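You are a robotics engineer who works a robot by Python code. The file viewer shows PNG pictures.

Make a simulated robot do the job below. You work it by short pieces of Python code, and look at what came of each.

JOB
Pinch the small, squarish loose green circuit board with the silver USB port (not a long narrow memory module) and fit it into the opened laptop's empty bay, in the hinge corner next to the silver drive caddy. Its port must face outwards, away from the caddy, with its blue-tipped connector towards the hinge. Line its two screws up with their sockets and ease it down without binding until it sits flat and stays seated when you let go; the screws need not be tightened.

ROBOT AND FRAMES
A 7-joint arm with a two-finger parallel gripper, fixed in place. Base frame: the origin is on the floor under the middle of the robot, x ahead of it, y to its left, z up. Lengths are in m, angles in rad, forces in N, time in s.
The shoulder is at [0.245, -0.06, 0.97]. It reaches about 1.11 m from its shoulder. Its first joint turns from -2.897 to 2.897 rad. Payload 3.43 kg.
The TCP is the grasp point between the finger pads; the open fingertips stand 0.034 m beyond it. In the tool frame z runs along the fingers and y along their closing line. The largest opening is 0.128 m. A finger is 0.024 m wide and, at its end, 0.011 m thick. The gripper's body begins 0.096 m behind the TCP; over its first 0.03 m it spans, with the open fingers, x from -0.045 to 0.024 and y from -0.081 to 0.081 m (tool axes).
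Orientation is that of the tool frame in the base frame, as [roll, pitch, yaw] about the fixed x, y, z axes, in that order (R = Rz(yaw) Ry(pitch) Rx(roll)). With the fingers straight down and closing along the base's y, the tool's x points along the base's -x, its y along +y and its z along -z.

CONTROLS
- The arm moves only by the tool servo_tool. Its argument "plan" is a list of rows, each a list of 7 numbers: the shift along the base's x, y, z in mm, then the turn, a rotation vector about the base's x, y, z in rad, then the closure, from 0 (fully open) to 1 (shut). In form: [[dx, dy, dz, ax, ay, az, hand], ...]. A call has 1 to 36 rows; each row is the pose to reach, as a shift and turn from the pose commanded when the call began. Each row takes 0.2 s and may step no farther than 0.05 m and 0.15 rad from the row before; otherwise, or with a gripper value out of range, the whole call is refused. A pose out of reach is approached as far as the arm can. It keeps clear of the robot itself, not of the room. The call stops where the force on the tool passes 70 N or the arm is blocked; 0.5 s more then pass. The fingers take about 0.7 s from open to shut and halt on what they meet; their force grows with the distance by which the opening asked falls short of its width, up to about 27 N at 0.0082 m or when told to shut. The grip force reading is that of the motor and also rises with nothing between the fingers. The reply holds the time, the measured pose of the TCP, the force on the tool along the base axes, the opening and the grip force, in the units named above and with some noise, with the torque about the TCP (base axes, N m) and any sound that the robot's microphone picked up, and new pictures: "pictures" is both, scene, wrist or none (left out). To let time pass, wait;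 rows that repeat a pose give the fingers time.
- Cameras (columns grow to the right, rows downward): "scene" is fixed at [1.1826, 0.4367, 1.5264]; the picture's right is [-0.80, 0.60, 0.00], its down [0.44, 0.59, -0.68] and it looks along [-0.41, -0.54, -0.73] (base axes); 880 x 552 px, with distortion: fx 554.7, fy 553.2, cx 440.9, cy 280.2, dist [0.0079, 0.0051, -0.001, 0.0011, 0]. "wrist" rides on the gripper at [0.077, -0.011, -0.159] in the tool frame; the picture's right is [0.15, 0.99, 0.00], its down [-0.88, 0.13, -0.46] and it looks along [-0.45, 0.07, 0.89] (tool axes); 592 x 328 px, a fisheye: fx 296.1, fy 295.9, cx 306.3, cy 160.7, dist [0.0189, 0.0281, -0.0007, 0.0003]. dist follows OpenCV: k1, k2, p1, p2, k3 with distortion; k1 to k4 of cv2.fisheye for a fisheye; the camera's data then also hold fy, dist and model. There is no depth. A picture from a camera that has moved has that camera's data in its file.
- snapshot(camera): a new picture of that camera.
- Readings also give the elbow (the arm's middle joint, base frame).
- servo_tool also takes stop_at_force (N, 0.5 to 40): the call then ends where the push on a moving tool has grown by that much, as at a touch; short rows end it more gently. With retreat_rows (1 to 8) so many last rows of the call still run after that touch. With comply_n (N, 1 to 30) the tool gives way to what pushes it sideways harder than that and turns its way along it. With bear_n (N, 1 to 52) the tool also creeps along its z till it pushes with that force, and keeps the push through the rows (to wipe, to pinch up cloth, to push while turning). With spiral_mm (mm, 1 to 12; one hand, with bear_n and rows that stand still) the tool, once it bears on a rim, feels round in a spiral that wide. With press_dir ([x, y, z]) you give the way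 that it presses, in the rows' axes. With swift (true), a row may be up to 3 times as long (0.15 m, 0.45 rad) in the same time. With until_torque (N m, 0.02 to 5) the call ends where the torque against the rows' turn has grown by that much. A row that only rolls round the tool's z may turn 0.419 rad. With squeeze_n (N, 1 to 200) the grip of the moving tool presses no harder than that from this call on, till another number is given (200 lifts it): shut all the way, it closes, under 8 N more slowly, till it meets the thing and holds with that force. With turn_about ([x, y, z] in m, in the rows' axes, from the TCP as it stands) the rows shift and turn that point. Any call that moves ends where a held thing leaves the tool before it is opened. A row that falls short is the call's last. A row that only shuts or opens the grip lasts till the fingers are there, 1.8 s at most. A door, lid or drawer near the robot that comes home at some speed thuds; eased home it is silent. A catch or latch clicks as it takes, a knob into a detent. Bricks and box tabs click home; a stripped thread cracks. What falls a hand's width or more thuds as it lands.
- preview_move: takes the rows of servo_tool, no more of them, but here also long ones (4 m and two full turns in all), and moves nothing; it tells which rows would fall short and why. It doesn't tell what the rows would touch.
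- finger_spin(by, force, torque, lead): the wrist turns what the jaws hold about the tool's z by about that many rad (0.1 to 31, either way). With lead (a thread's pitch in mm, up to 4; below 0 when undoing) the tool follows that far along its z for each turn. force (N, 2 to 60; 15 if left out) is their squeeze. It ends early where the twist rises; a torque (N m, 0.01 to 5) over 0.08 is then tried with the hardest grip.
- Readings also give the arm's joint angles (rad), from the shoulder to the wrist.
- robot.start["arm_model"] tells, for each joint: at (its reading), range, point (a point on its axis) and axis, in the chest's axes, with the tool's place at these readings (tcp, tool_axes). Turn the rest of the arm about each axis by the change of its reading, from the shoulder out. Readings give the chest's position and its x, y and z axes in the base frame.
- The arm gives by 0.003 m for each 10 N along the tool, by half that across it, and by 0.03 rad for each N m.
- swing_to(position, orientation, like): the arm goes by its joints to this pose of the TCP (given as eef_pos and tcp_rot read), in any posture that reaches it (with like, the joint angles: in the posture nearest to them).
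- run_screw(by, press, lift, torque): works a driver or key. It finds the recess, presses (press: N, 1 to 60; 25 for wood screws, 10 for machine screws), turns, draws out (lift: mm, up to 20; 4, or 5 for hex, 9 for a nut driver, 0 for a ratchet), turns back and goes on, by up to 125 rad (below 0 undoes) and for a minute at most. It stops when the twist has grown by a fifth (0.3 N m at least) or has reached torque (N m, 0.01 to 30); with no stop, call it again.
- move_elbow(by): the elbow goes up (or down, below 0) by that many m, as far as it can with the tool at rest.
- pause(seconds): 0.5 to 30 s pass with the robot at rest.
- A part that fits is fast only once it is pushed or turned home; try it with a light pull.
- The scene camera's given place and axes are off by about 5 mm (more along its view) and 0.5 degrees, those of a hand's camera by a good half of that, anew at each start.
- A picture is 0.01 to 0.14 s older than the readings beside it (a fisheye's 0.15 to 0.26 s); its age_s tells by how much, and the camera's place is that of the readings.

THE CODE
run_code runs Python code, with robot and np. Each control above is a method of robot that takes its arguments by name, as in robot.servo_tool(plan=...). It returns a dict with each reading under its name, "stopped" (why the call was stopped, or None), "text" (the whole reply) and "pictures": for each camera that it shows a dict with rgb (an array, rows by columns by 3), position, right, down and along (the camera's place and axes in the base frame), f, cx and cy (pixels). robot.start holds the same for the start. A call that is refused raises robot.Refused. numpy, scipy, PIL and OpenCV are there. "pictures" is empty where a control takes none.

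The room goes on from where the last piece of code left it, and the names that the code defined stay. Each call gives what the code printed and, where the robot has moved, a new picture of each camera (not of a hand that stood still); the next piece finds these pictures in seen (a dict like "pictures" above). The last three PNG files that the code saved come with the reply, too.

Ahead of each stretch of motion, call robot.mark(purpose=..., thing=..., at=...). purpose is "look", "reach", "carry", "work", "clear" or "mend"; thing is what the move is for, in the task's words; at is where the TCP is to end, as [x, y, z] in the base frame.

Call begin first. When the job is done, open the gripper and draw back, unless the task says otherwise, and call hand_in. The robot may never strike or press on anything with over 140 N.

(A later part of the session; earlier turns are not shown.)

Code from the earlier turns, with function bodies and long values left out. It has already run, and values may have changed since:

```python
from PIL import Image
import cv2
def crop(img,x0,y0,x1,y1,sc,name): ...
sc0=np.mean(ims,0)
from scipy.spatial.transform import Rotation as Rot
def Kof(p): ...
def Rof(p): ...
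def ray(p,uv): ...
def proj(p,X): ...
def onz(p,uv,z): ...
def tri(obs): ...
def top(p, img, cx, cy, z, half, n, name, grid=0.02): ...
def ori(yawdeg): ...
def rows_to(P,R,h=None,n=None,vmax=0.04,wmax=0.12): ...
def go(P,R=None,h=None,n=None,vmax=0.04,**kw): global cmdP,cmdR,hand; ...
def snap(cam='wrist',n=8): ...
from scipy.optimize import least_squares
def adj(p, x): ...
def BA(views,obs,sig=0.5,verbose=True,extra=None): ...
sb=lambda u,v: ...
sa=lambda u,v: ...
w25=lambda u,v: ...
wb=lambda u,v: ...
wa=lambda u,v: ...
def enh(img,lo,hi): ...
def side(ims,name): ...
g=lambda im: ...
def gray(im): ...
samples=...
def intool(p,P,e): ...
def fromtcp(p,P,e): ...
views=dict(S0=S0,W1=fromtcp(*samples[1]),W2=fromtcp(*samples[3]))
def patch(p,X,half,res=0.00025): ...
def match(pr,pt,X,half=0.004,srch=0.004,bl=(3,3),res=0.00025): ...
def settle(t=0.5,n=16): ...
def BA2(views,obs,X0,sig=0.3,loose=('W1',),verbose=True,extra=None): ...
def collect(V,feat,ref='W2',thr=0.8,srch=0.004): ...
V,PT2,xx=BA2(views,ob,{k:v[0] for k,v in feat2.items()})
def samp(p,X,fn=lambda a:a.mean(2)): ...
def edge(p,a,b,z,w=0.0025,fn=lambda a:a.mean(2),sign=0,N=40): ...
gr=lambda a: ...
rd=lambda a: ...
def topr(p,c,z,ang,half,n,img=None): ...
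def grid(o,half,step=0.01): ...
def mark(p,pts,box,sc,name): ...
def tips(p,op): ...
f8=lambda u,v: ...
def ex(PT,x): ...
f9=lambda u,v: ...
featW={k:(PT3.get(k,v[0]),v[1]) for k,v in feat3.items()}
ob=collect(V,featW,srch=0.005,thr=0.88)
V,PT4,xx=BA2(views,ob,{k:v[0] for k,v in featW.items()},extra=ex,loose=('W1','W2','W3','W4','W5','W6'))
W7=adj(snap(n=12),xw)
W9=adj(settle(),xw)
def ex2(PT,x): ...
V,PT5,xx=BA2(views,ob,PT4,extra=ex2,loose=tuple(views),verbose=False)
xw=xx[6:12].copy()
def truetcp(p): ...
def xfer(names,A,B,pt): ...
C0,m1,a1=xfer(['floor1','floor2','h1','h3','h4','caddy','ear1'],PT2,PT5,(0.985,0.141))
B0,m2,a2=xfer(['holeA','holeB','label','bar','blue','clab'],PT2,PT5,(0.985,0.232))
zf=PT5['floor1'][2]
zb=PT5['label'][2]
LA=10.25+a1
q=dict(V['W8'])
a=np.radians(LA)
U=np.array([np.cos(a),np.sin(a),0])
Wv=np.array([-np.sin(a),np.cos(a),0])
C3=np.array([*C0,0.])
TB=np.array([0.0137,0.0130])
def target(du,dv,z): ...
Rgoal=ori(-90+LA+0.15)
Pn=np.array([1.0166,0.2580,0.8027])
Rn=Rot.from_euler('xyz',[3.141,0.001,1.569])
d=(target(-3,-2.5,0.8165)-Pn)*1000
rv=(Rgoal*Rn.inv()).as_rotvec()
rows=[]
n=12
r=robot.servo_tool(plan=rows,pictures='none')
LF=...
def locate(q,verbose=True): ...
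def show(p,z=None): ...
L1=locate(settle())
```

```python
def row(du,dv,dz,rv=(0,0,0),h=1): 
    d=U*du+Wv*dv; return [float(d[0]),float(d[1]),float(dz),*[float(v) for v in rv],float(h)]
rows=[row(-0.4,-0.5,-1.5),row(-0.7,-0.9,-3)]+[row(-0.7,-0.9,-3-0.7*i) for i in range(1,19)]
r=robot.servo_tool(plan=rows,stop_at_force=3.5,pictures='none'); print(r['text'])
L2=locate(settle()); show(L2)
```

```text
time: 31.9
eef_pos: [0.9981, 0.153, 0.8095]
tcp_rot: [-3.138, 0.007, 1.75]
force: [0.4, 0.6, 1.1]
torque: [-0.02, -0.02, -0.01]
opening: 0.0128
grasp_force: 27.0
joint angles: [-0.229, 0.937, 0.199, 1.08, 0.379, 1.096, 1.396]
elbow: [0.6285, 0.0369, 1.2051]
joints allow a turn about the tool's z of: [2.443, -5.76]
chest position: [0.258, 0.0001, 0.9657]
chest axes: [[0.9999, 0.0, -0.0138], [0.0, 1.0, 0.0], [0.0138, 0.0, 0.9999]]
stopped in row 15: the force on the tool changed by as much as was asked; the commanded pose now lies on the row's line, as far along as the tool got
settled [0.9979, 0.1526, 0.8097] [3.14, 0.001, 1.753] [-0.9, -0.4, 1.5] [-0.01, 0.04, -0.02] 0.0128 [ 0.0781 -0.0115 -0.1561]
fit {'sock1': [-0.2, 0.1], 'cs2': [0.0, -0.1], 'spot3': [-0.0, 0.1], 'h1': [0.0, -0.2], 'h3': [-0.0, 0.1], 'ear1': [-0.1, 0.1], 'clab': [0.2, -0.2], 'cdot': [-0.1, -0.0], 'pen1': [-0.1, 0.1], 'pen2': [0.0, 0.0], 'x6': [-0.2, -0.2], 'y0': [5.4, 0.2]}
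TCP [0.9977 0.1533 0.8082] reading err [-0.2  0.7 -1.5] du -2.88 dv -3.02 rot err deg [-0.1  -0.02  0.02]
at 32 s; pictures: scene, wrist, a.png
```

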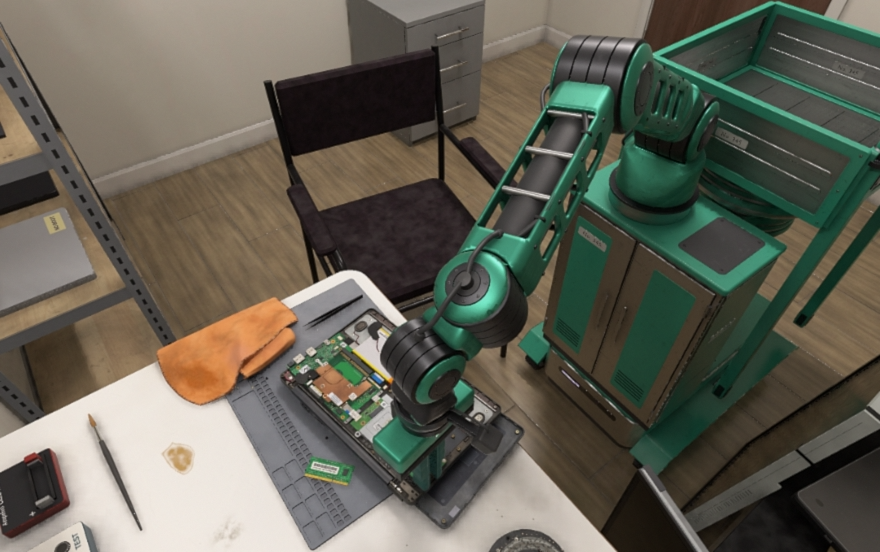

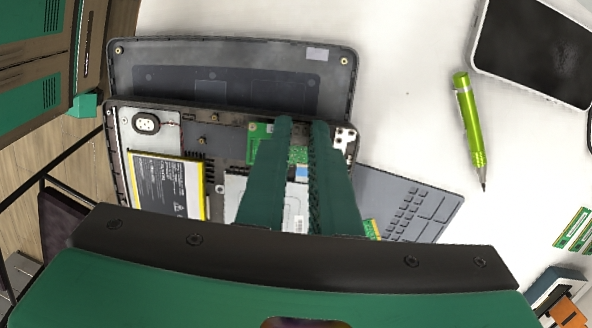

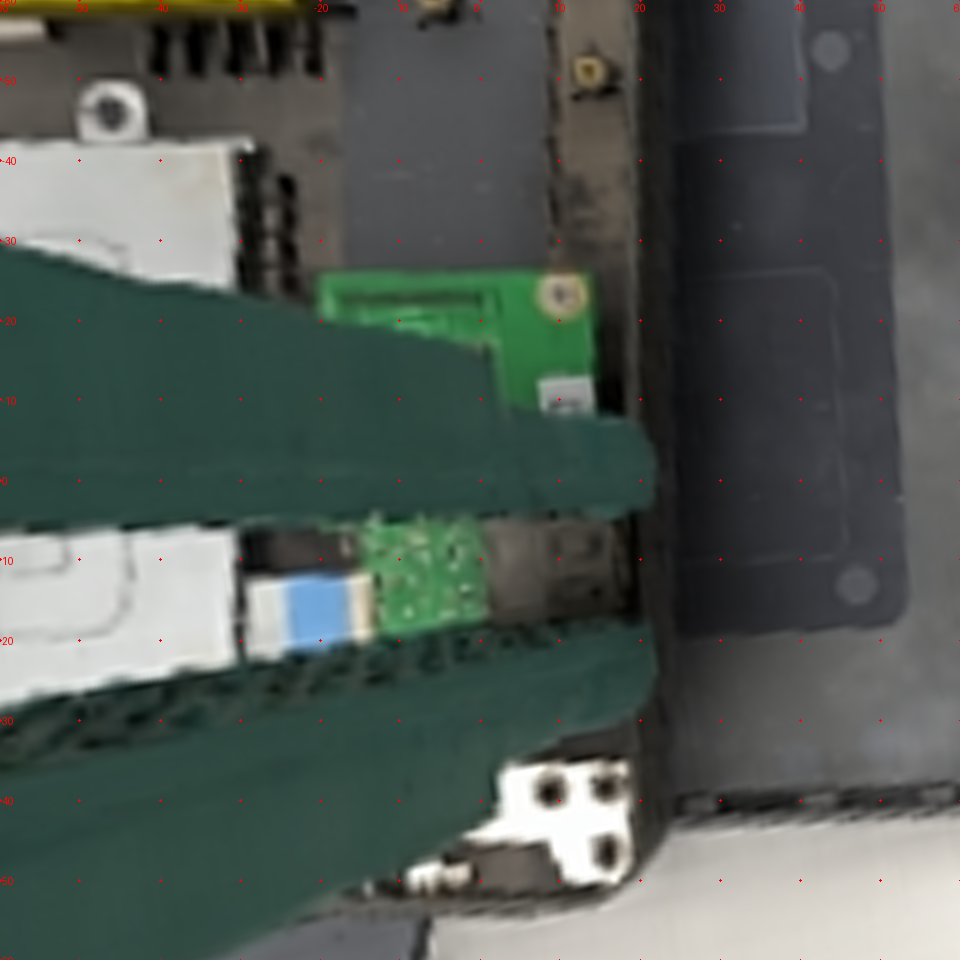

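```python
raw=dict(zip(['W0','W1','W2a','W2','W3','W4','W5','W6','W8','W9','L1','L2'],[z[0] for z in samples]))
VV=dict(V); VV['L1']=L1; VV['L2']=L2
for k in raw:
    if k in VV:
        p=adj(raw[k],xw); P,R=truetcp(p); P2_,R2=truetcp(VV[k]); print(k,P,np.round((P2_-P)*1000,1),(R2*R.inv()).as_rotvec())
print(truetcp(W7)[0])
def slip(p,ref=None):
    ref=W9 if ref is None else ref; out=[]
    for (x0,y0,x1,y1) in [(249,124,258,133),(262,124,272,135),(250,140,257,158),(291,144,306,172)]:
        A=cv2.resize(np.asarray(ref['rgb'],np.float32)[y0-4:y1+4,x0-4:x1+4],None,fx=10,fy=10,interpolation=cv2.INTER_CUBIC)[40:-40,40:-40]
        B=cv2.resize(np.asarray(p['rgb'],np.float32)[y0-4:y1+4,x0-4:x1+4],None,fx=10,fy=10,interpolation=cv2.INTER_CUBIC)
        m=cv2.matchTemplate(B,np.ascontiguousarray(A),cv2.TM_CCOEFF_NORMED); i,j=np.unravel_index(m.argmax(),m.shape); out.append((float((j-40)/10),float((i-40)/10),round(float(m.max()),2)))
    print('slip px',out)
slip(L1);slip(L2)
crop(enh(L2['rgb'],0,180),220,95,380,200,9,'a.png')
Sx=snap('scene'); crop(enh(Sx['rgb'],0,200),380,430,480,520,10,'b.png')
```

```text
W1 [0.9381 0.1588 0.8667] [ 1.5  0.7 -1.1] [0.0038 0.     0.0001]
W2 [0.9804 0.1723 0.8245] [0.2 0.6 0.5] [-0.0016 -0.0022  0.0007]
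W3 [0.9874 0.2078 0.8116] [ 0.5 -0.2  1. ] [-0.0016  0.0006  0.0007]
W4 [0.9977 0.2468 0.8017] [ 0.6 -1.2 -0.6] [-0.0008 -0.0004 -0.0002]
W5 [1.0048 0.2452 0.7917] [ 0.  -0.4  0.7] [-0.      0.0003  0.    ]
W6 [1.0007 0.2443 0.7883] [ 2.  -0.9  0.5] [0.0003 0.0008 0.0012]
W8 [1.002  0.2431 0.7897] [ 0.8  1.3 -0.6] [ 0.0006 -0.0019  0.0017]
W9 [1.0168 0.2584 0.8033] [-0.9 -0.5 -0.3] [0.0002 0.0006 0.001 ]
L1 [0.9981 0.156  0.8171] [ 0.2 -1.   0.4] [ 0.     -0.0017  0.0015]
L2 [0.9976 0.1521 0.8076] [0.1 1.1 0.6] [0.0003 0.0007 0.0012]
[1.0019 0.2422 0.7876]
slip px [(0.1, 0.0, 0.99), (0.0, 0.0, 1.0), (0.0, 0.0, 0.99), (0.0, 0.0, 0.99)]
slip px [(0.1, 0.0, 0.99), (0.0, 0.0, 1.0), (0.0, 0.1, 0.98), (-0.1, 0.0, 0.99)]
at 32 s; pictures: a.png, b.png
```

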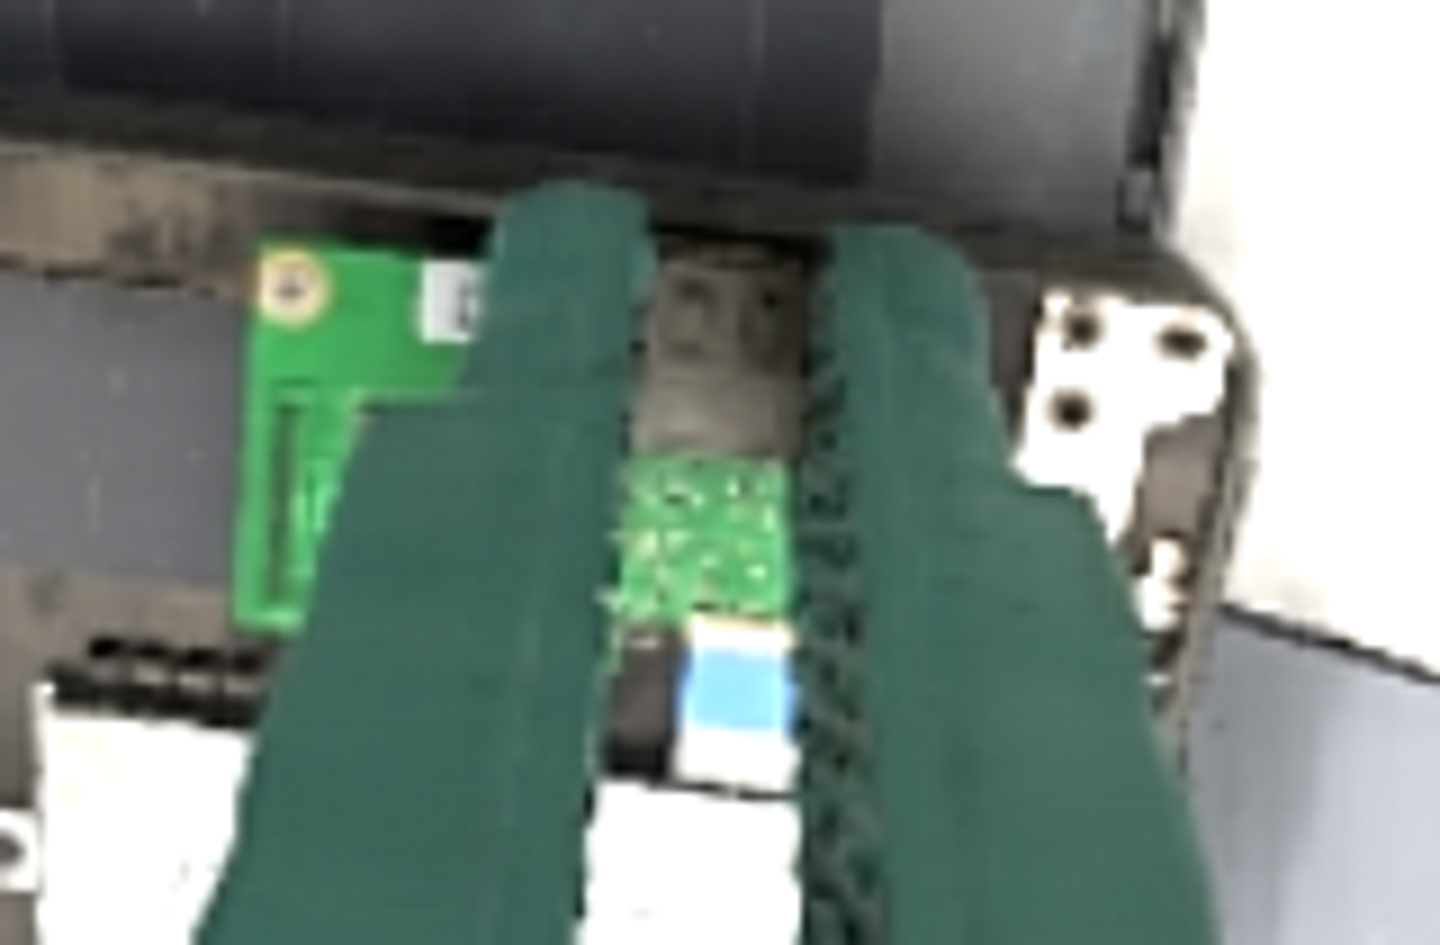

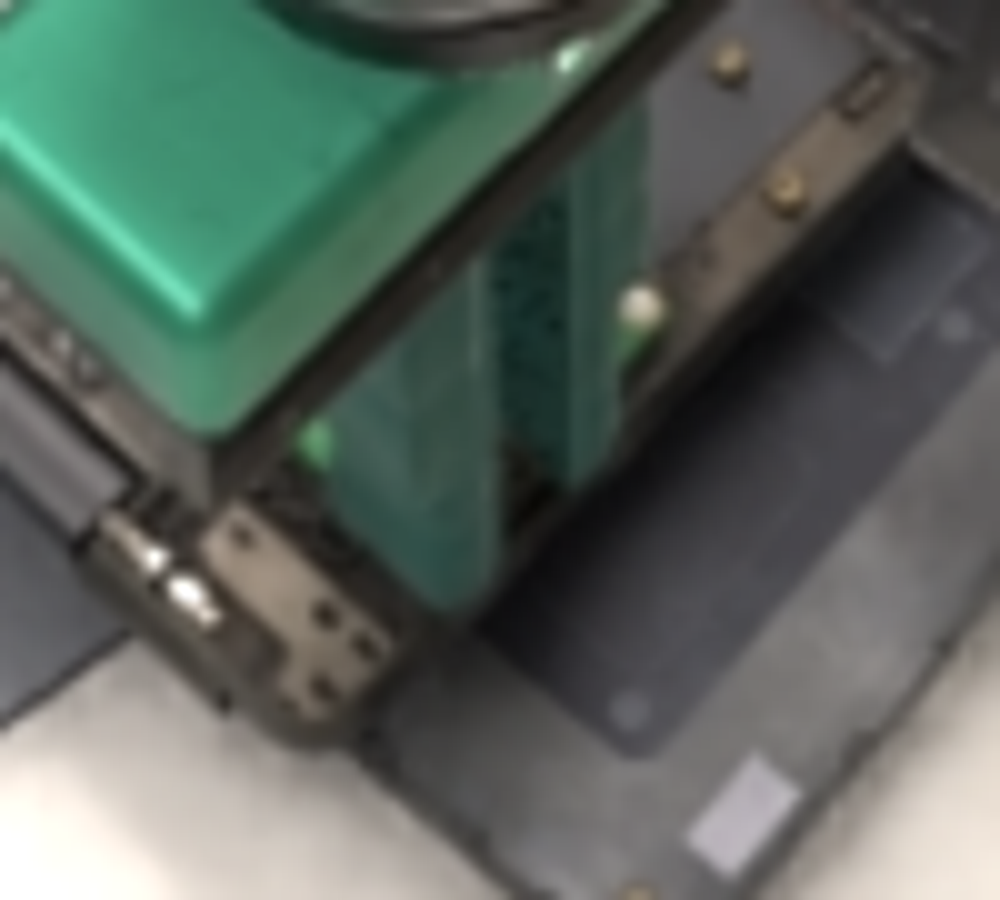

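```python
robot.mark(purpose='work',thing='small green circuit board: screws into their sockets',at=[float(v) for v in target(-3,-2.5,0.806)])
r=robot.servo_tool(plan=[row(0,0,0)]*3,bear_n=5,spiral_mm=4,pictures='none'); print(r['stopped']); print(r['text'])
L3=locate(settle()); show(L3); slip(L3)
```

```text
None
time: 45.7
eef_pos: [0.9934, 0.1452, 0.807]
tcp_rot: [3.135, 0.002, 1.747]
force: [2.8, -0.2, 4.3]
mean force: [-0.13, -0.49, 4.77]
torque: [-0.03, -0.06, 0.03]
opening: 0.0128
grasp_force: 27.1
joint angles: [-0.202, 0.915, 0.223, 1.131, 0.384, 1.059, 1.395]
elbow: [0.6205, 0.0307, 1.217]
joints allow a turn about the tool's z of: [2.443, -5.76]
the tool went since the first touch: [-0.005, -0.0085, -0.0001]
chest position: [0.2579, -0.0, 0.9658]
chest axes: [[0.9999, 0.0, -0.0137], [0.0, 1.0, 0.0], [0.0137, 0.0, 0.9999]]
settled [0.9931, 0.1452, 0.807] [3.137, 0.002, 1.747] [2.2, -0.1, 4.5] [-0.09, -0.07, 0.02] 0.0128 [ 0.0784 -0.0118 -0.1591]
fit {'sock1': [-0.1, 0.6], 'cs2': [0.4, -0.2], 'spot3': [0.3, -0.0], 'h1': [-0.4, -0.0], 'h3': [-0.3, 0.4], 'ear1': [-0.2, 0.1], 'clab': [0.1, -0.1], 'cdot': [-0.2, 0.1], 'pen1': [0.0, -0.0], 'pen2': [0.1, -0.3], 'x6': [0.0, -0.2], 'y0': [3.4, -0.0]}
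TCP [0.9923 0.1446 0.8084] reading err [-0.8 -0.6  1.4] du -9.57 dv -10.59 rot err deg [-0.09 -0.33 -0.23]
slip px [(0.0, 0.1, 0.99), (0.0, 0.0, 1.0), (0.0, 0.1, 0.97), (-0.1, 0.1, 0.95)]
at 46 s; pictures: scene, wrist, a.png
```

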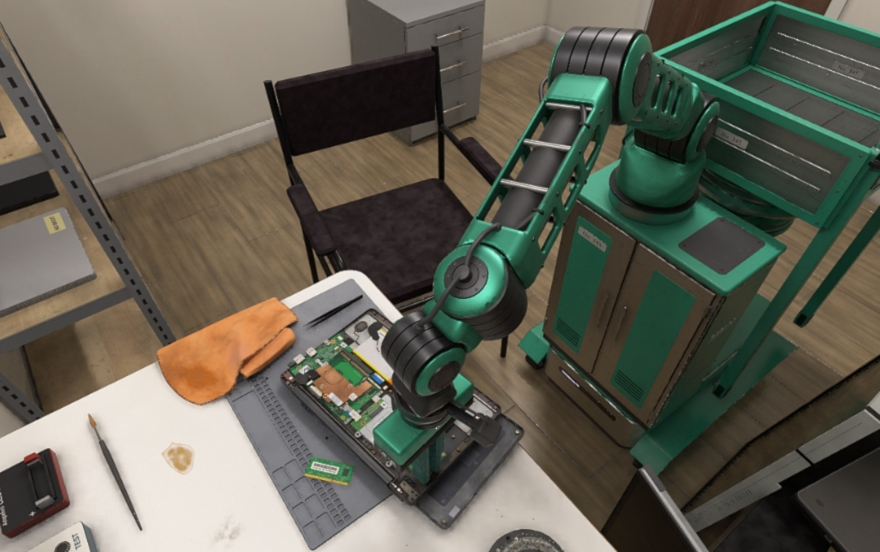

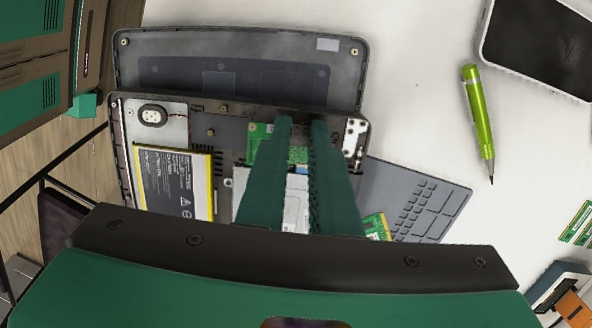

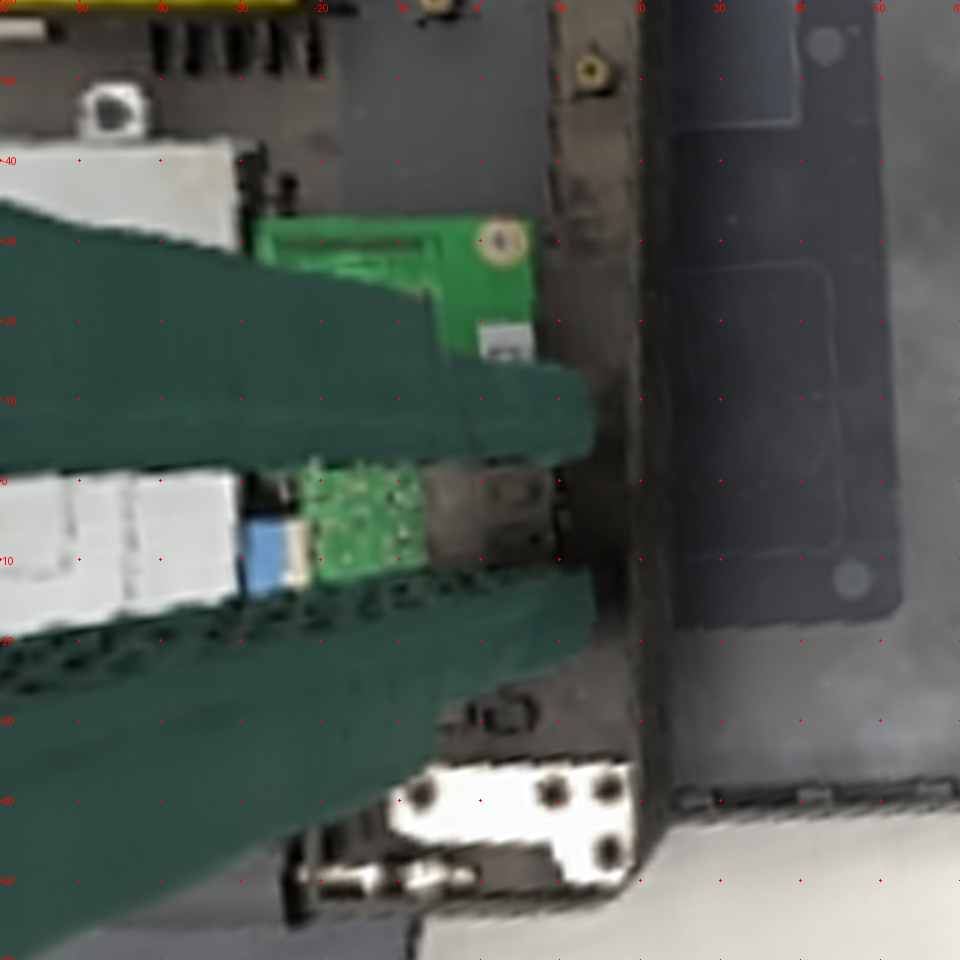

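```python
W2a=dict(V['W2']); W2a['rgb']=cv2.warpAffine(np.asarray(raw['W2a']['rgb'],np.float32),np.float32([[1,0,-0.29],[0,1,0.32]]),(592,328),flags=cv2.INTER_CUBIC)
vs=[V['S0'],V['W1'],W2a,V['W2'],V['W3']]
def hp(p,cu,cv,half=0.012,n=384,gain=7):
    c=C3+U*cu/1000+Wv*cv/1000
    o=topr(p,c,zf,LA,half,n).mean(2); m=np.median(o[n//3:2*n//3,n//4:n//2])
    o=128+(o/m-1)*110*gain
    return np.dstack([o]*3)
rowsI=[]
for cu,cv in[(-23,10),(20,0)]:
    rowsI.append(np.concatenate([grid(hp(p,cu,cv),0.012,0.005) for p in vs],1))
Image.fromarray(np.concatenate(rowsI,0)).save('a.png')
```

```text
at 46 s; pictures: a.png
```

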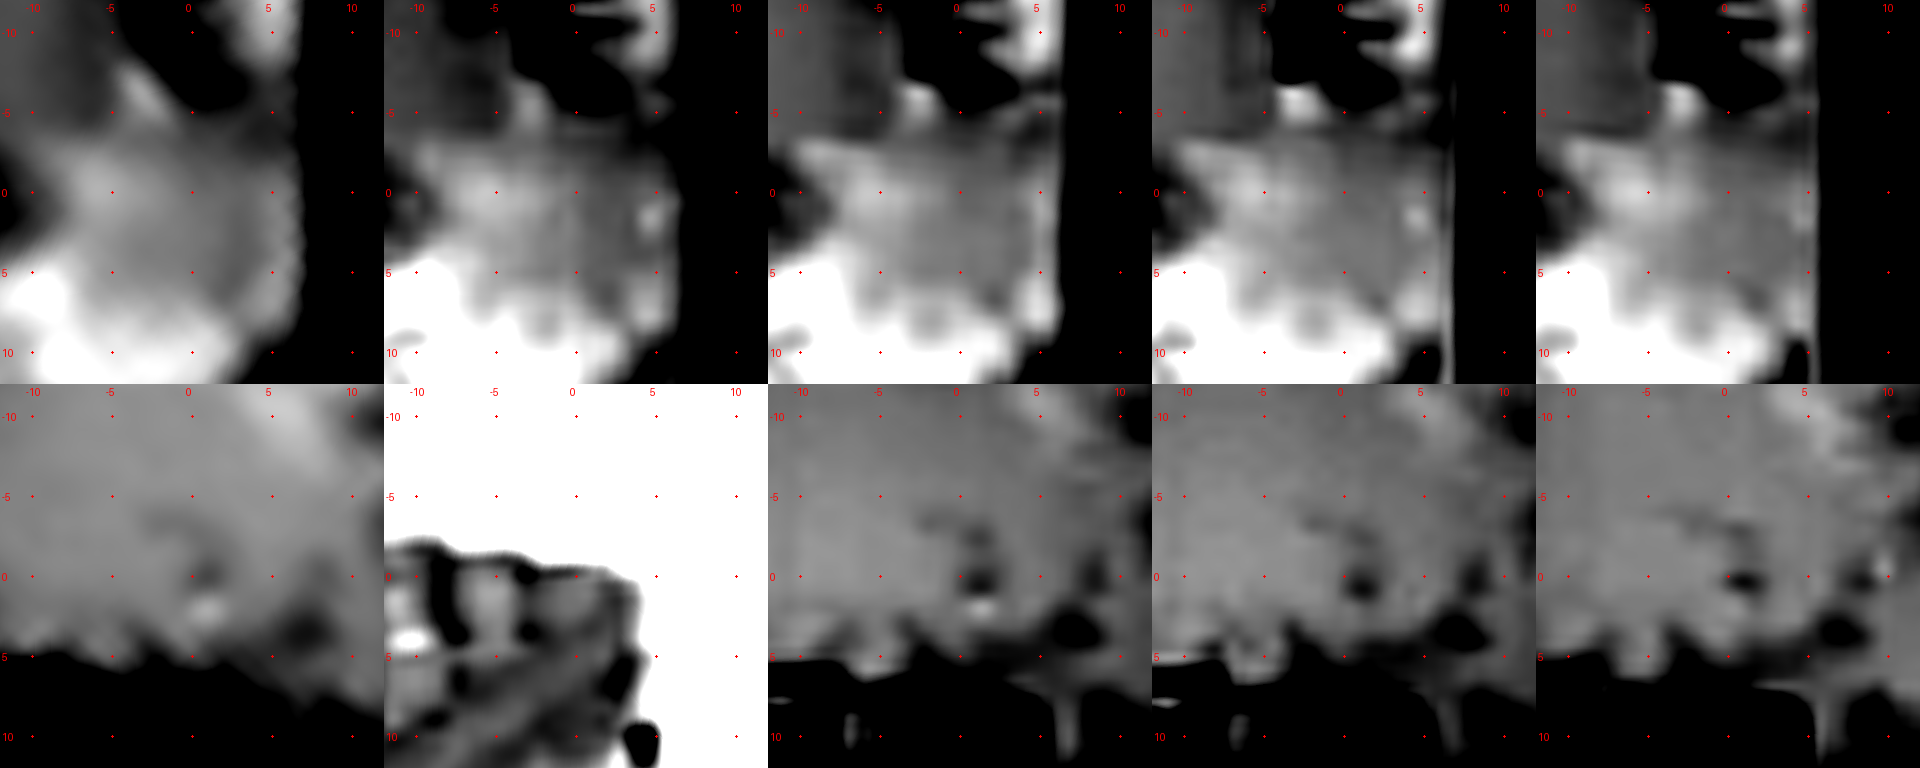

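```python
LF.pop('y0',None)
def path(pts,step=0.8):
    out=[]; cur=np.zeros(3)
    for p_ in pts:
        p_=np.array(p_,float); n=max(1,int(np.ceil(np.linalg.norm(p_-cur)/step)))
        out+=[row(*(cur+(p_-cur)*i/n)) for i in range(1,n+1)]; cur=p_
    return out
LOG=[]
def report(r):
    print([l for l in r['text'].split('\n') if not l.startswith(('joint','elbow','chest','tcp_rot','grasp','opening'))])
    rr=robot.pause(seconds=0.5); q=snap(n=10); samples.append((q,rr['eef_pos'],rr['tcp_rot']))
    p=locate(fromtcp(*samples[-1]),False); F=np.array(rr.get('mean force',rr['force'])); T=np.array(rr['torque'])
    print('F uvz',np.round([F@U,F@Wv,F[2]],2),'T uvz',np.round([T@U,T@Wv,T[2]],3),'open',rr['opening']); slip(p); LOG.append(p); return p
robot.mark(purpose='work',thing='small green circuit board: screws into their sockets',at=[float(v) for v in target(-3,-1,0.807)])
r=robot.servo_tool(plan=path([(6.6,5,0),(6.6,12.5,0)],0.7),bear_n=3,stop_at_force=5,pictures='none')
L=report(r); show(L)
```

```text
['time: 50.9', 'eef_pos: [0.9953, 0.1571, 0.8078]', 'force: [1.3, 3.2, 0.2]', 'torque: [-0.01, -0.13, -0.02]', 'heard: snap', "stopped in row 21: the force on the tool changed by as much as was asked; the commanded pose now lies on the row's line, as far along as the tool got"]
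TCP [0.9955 0.1568 0.8087] reading err [ 0.3 -0.2  0.9] du -4.26 dv 0.94 rot err deg [ 0.05 -0.29 -0.18]
F uvz [2.   2.09 0.66] T uvz [ 0.004 -0.092 -0.01 ] open 0.0128
slip px [(0.0, 0.1, 0.99), (0.0, 0.0, 1.0), (0.0, 0.1, 0.96), (-0.1, 0.2, 0.96)]
at 51 s; pictures: scene, wrist, a.png
```

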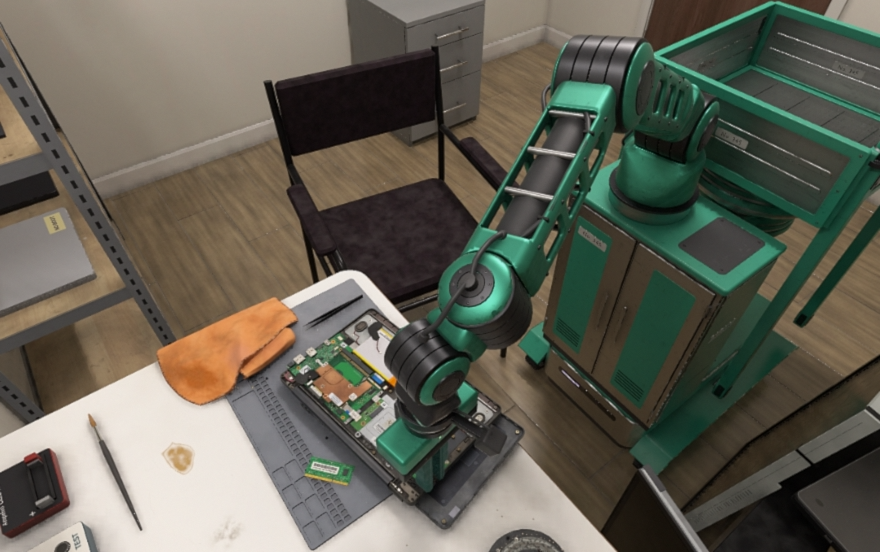

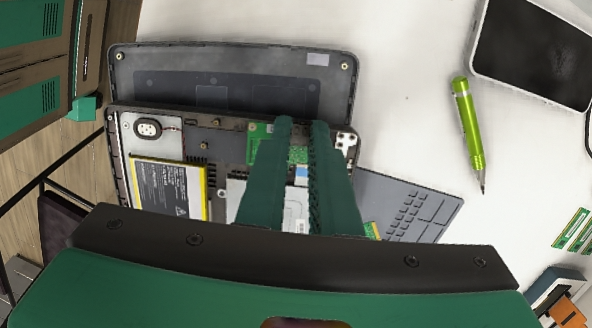

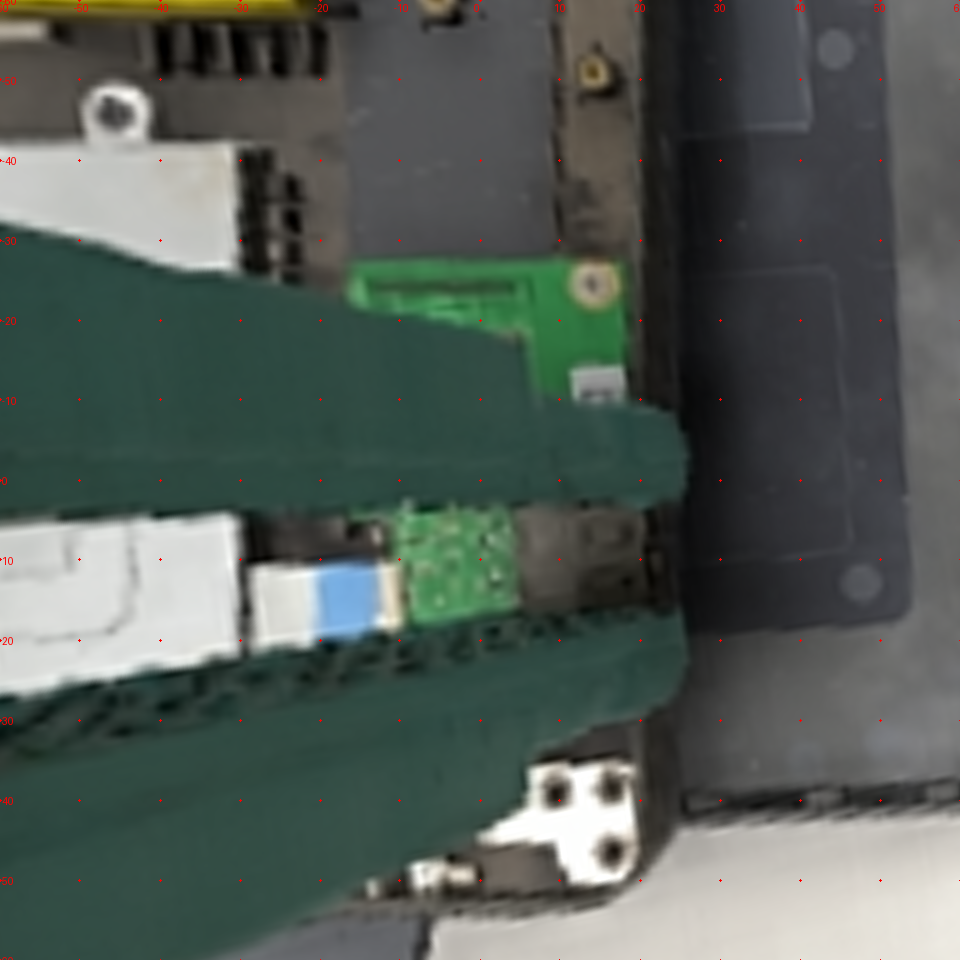

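```python
def ft(n=5):
    rs=[robot.pause(seconds=0.5) for i in range(n)]
    F=np.array([x.get('mean force',x['force']) for x in rs]); T=np.array([x['torque'] for x in rs]); M=np.array([U,Wv,[0,0,1]])
    print('F',(F@M.T).mean(0).round(2),'+-',F.std(0).round(2),'T',(T@M.T).mean(0).round(3),'+-',T.std(0).round(3),rs[-1]['eef_pos'],[x['text'].split('heard')[1][:20] for x in rs if 'heard' in x['text']])
    return rs
rs=ft(5); print(rs[-1]['text'])
q=snap(n=20); crop(enh(q['rgb'],0,180),220,95,380,200,9,'a.png')
Sx=snap('scene'); crop(enh(Sx['rgb'],0,200),380,430,480,520,10,'b.png')
print(cv2.phaseCorrelate(gray(sc0)[335:399,285:349].copy(),gray(Sx['rgb'])[335:399,285:349].copy()))
```

```text
F [1.5  2.19 0.66] +- [0.29 0.11 0.27] T [-0.018 -0.125  0.004] +- [0.016 0.022 0.016] [0.9951, 0.1568, 0.8078] []
time: 54.0
eef_pos: [0.9951, 0.1568, 0.8078]
tcp_rot: [3.137, 0.0, 1.749]
force: [1.6, 2.4, 0.7]
mean force: [0.95, 2.25, 1.17]
torque: [-0.01, -0.12, 0.0]
opening: 0.0128
grasp_force: 27.2
joint angles: [-0.222, 0.93, 0.22, 1.094, 0.391, 1.08, 1.398]
elbow: [0.6245, 0.0341, 1.2096]
chest position: [0.258, 0.0001, 0.9657]
chest axes: [[0.9999, 0.0, -0.0138], [0.0, 1.0, -0.0001], [0.0138, 0.0001, 0.9999]]
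((0.10629129559110595, 0.24018917470141332), 1.0569453935604542)
at 54 s; pictures: scene, wrist, a.png, b.png
```

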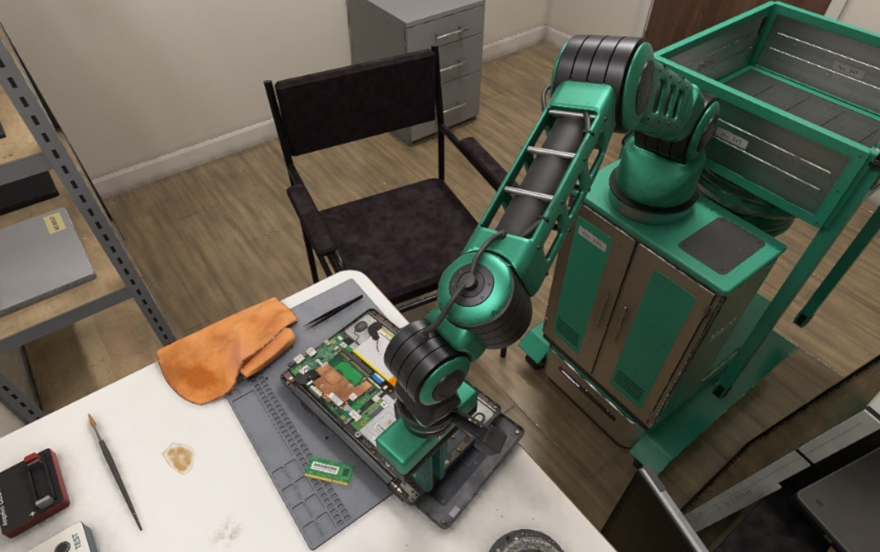

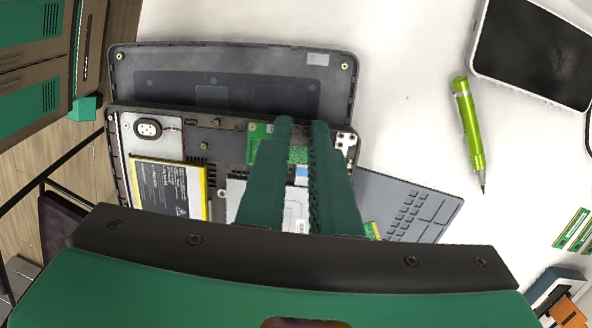

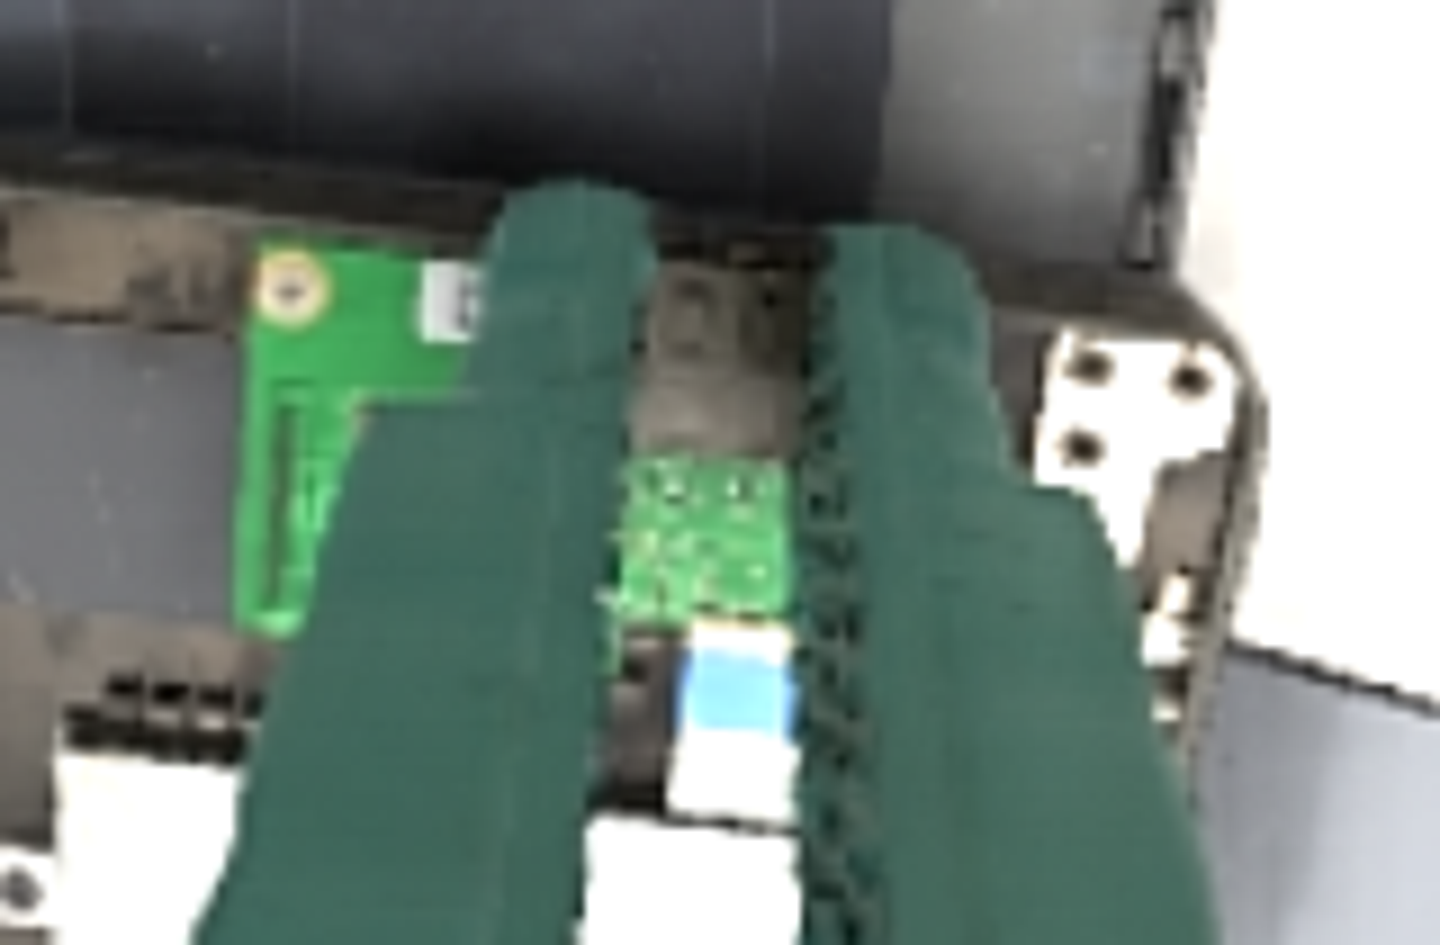

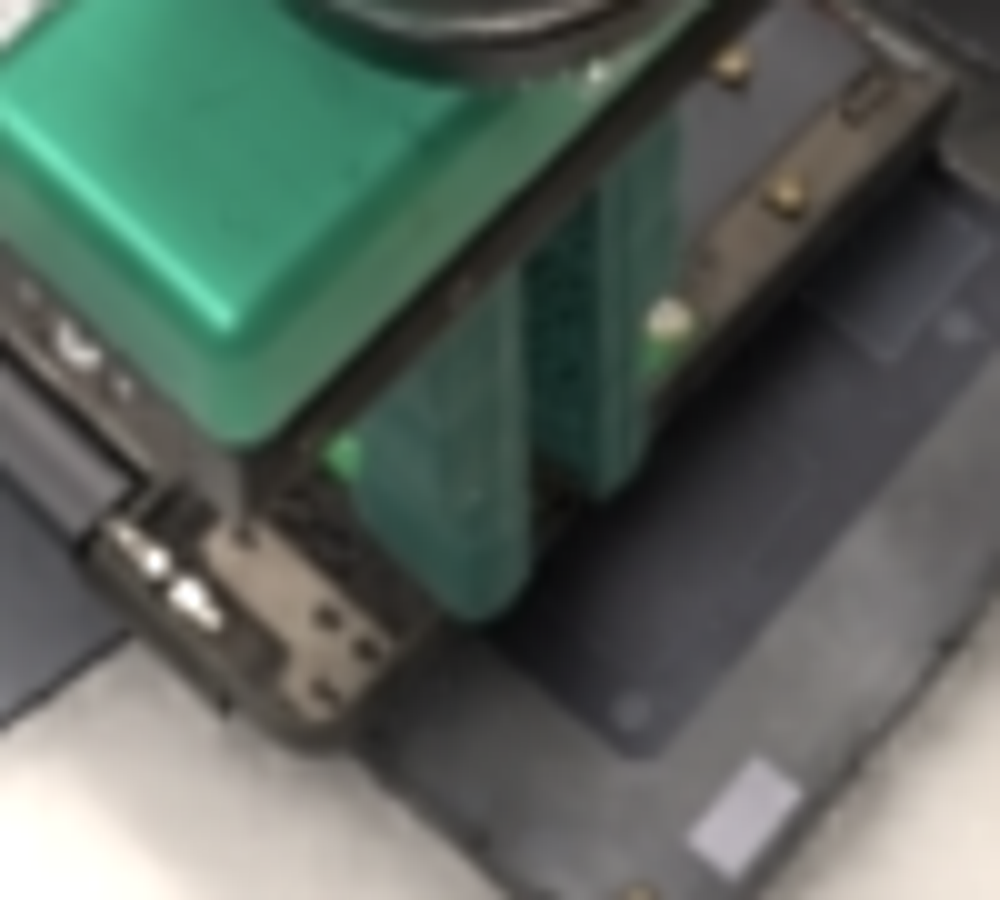

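```python
robot.mark(purpose='work',thing='small green circuit board: press flat in the bay',at=[0.9957,0.1574,0.8075])
rows=[row(0.2,0.3,0)]+[row(0.4,0.5,0)]*8
r=robot.servo_tool(plan=rows,bear_n=9,pictures='none')
L=report(r); show(L); rs=ft(2)
```

```text
['time: 55.9', 'eef_pos: [0.9953, 0.1566, 0.8076]', 'force: [0.0, 2.1, 9.3]', 'mean force: [-0.84, 2.45, 8.54]', 'torque: [-0.07, -0.02, -0.01]']
TCP [0.9956 0.1565 0.8086] reading err [ 1.  -0.6  0.1] du -4.32 dv 0.67 rot err deg [-0.05 -0.18 -0.32]
F uvz [-0.32  2.2   8.82] T uvz [-0.038  0.017  0.01 ] open 0.0128
slip px [(0.0, 0.1, 0.99), (-0.1, 0.0, 1.0), (0.0, 0.1, 0.96), (-0.1, 0.2, 0.96)]
F [-0.07  2.08  8.76] +- [0.07 0.13 0.45] T [-0.039  0.007 -0.035] +- [0.    0.02  0.005] [0.9947, 0.157, 0.8085] []
at 57 s; pictures: scene, wrist, a.png
```

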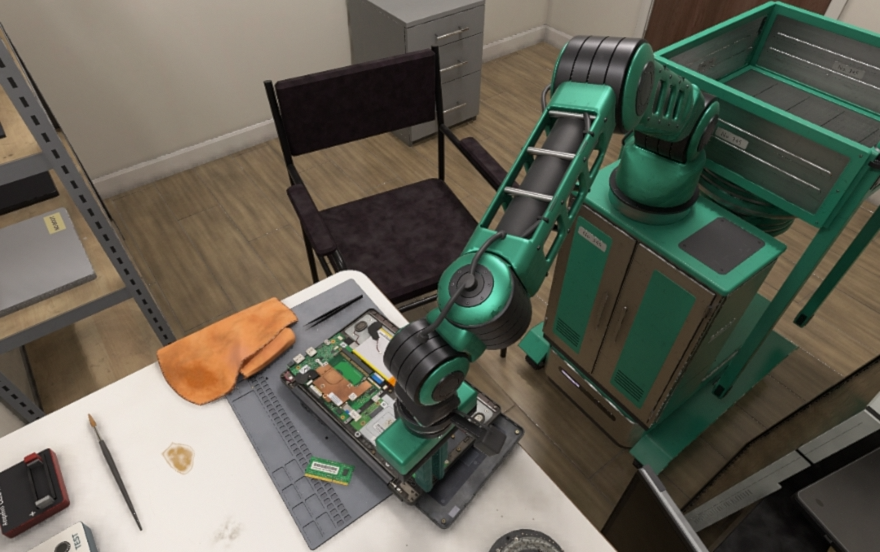

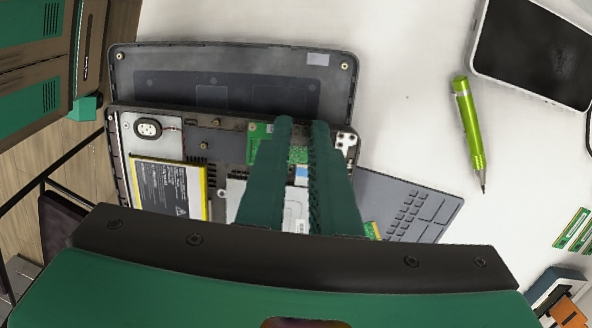

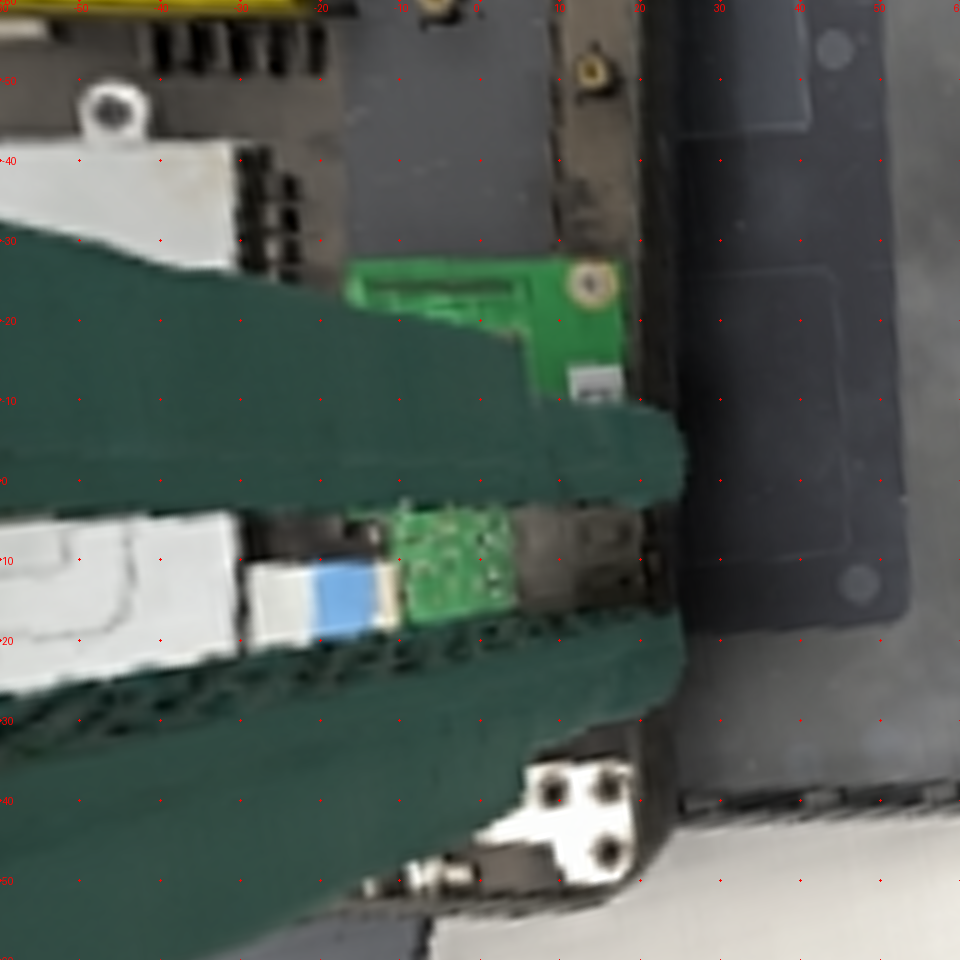

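```python
robot.mark(purpose='work',thing='small green circuit board: light pull to check the seat',at=[0.9955,0.157,0.809])
rows=[row(0,0.1,1),row(0,0.2,2),row(0,0.3,3),row(0,0.3,3.5)]+[row(0,0.3,3.9)]*4
r=robot.servo_tool(plan=rows,pictures='none')
L=report(r)
```

```text
['time: 59.1', 'eef_pos: [0.9948, 0.157, 0.8086]', 'force: [-1.5, -1.0, 1.9]', 'mean force: [-0.8, -0.22, 1.03]', 'torque: [0.01, -0.06, -0.04]']
TCP [0.9956 0.1565 0.8086] reading err [ 0.8 -0.5  0. ] du -4.29 dv 0.68 rot err deg [-0.03 -0.22 -0.35]
F uvz [-1.15 -0.13  0.48] T uvz [-0.02  -0.057  0.03 ] open 0.0128
slip px [(0.0, 0.1, 0.99), (0.0, 0.0, 1.0), (0.0, 0.1, 0.96), (-0.1, 0.2, 0.96)]
at 60 s; pictures: scene, wrist
```

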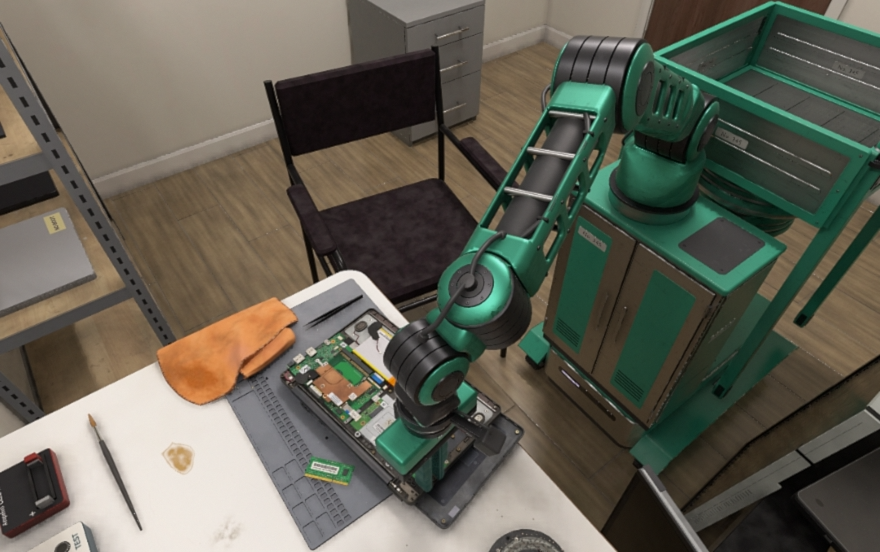

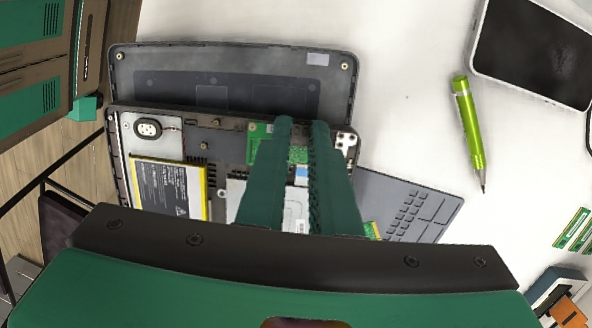

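```python
rows=[row(0,0,0.6),row(0,0,1.1)]+[row(0,0,1.5)]*4
r=robot.servo_tool(plan=rows,pictures='none')
L=report(r)
```

```text
['time: 60.9', 'eef_pos: [0.997, 0.1557, 0.8091]', 'force: [0.3, -0.4, 0.2]', 'mean force: [-0.01, -0.55, 0.4]', 'torque: [-0.03, -0.03, 0.0]', 'heard: pop']
TCP [0.9959 0.1565 0.8096] reading err [-1.   0.8  0.5] du -4.11 dv 0.66 rot err deg [ 0.02 -0.07 -0.33]
F uvz [ 0.06 -0.08  0.29] T uvz [ 0.016 -0.023  0.   ] open 0.0128
slip px [(0.0, 0.1, 0.99), (0.0, 0.0, 1.0), (0.0, 0.1, 0.96), (-0.1, 0.2, 0.96)]
at 61 s; pictures: scene, wrist
```

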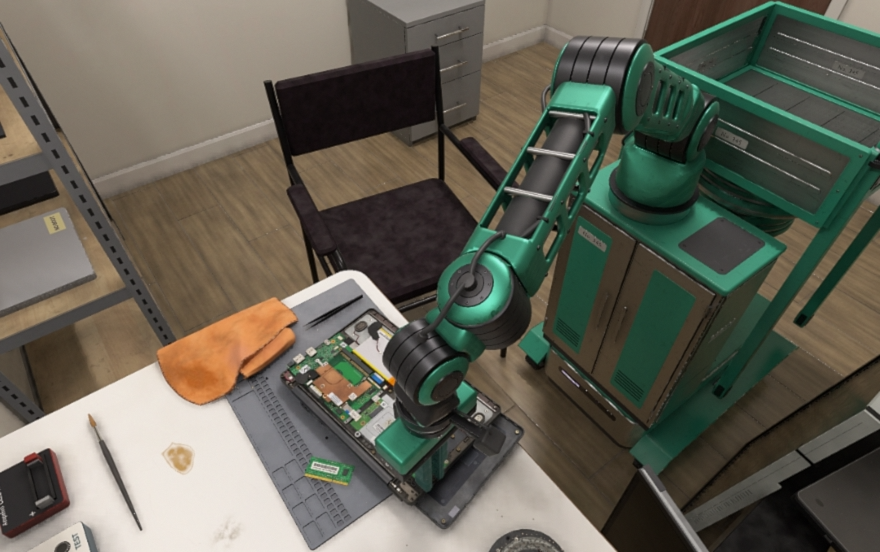

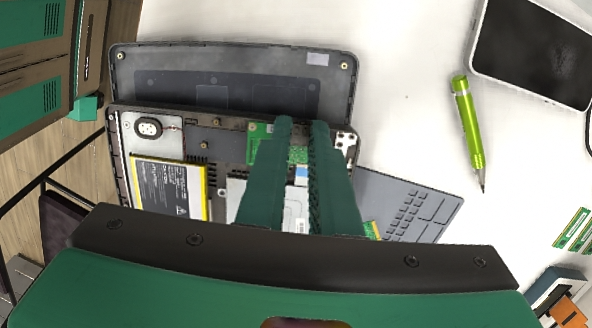

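```python
robot.mark(purpose='work',thing='small green circuit board: lift clear and press home again',at=[0.9956,0.1565,0.8086])
rows=[row(0,0,2),row(0,0,5),row(0,0,8),row(0,0,10)]
r=robot.servo_tool(plan=rows,pictures='none')
L=report(r)
```

```text
['time: 62.6', 'eef_pos: [0.9958, 0.1582, 0.8195]', 'force: [0.5, 0.0, 0.4]', 'torque: [0.03, -0.03, 0.03]']
TCP [0.9953 0.1576 0.8199] reading err [-0.6 -0.5  0.6] du -4.45 dv 1.81 rot err deg [-0.04 -0.09 -0.33]
F uvz [ 0.05 -0.02 -0.23] T uvz [-0.025 -0.026  0.   ] open 0.0128
slip px [(0.1, 0.1, 0.99), (0.0, 0.0, 1.0), (0.0, 0.1, 0.97), (-0.2, 0.1, 0.96)]
at 63 s; pictures: scene, wrist
```

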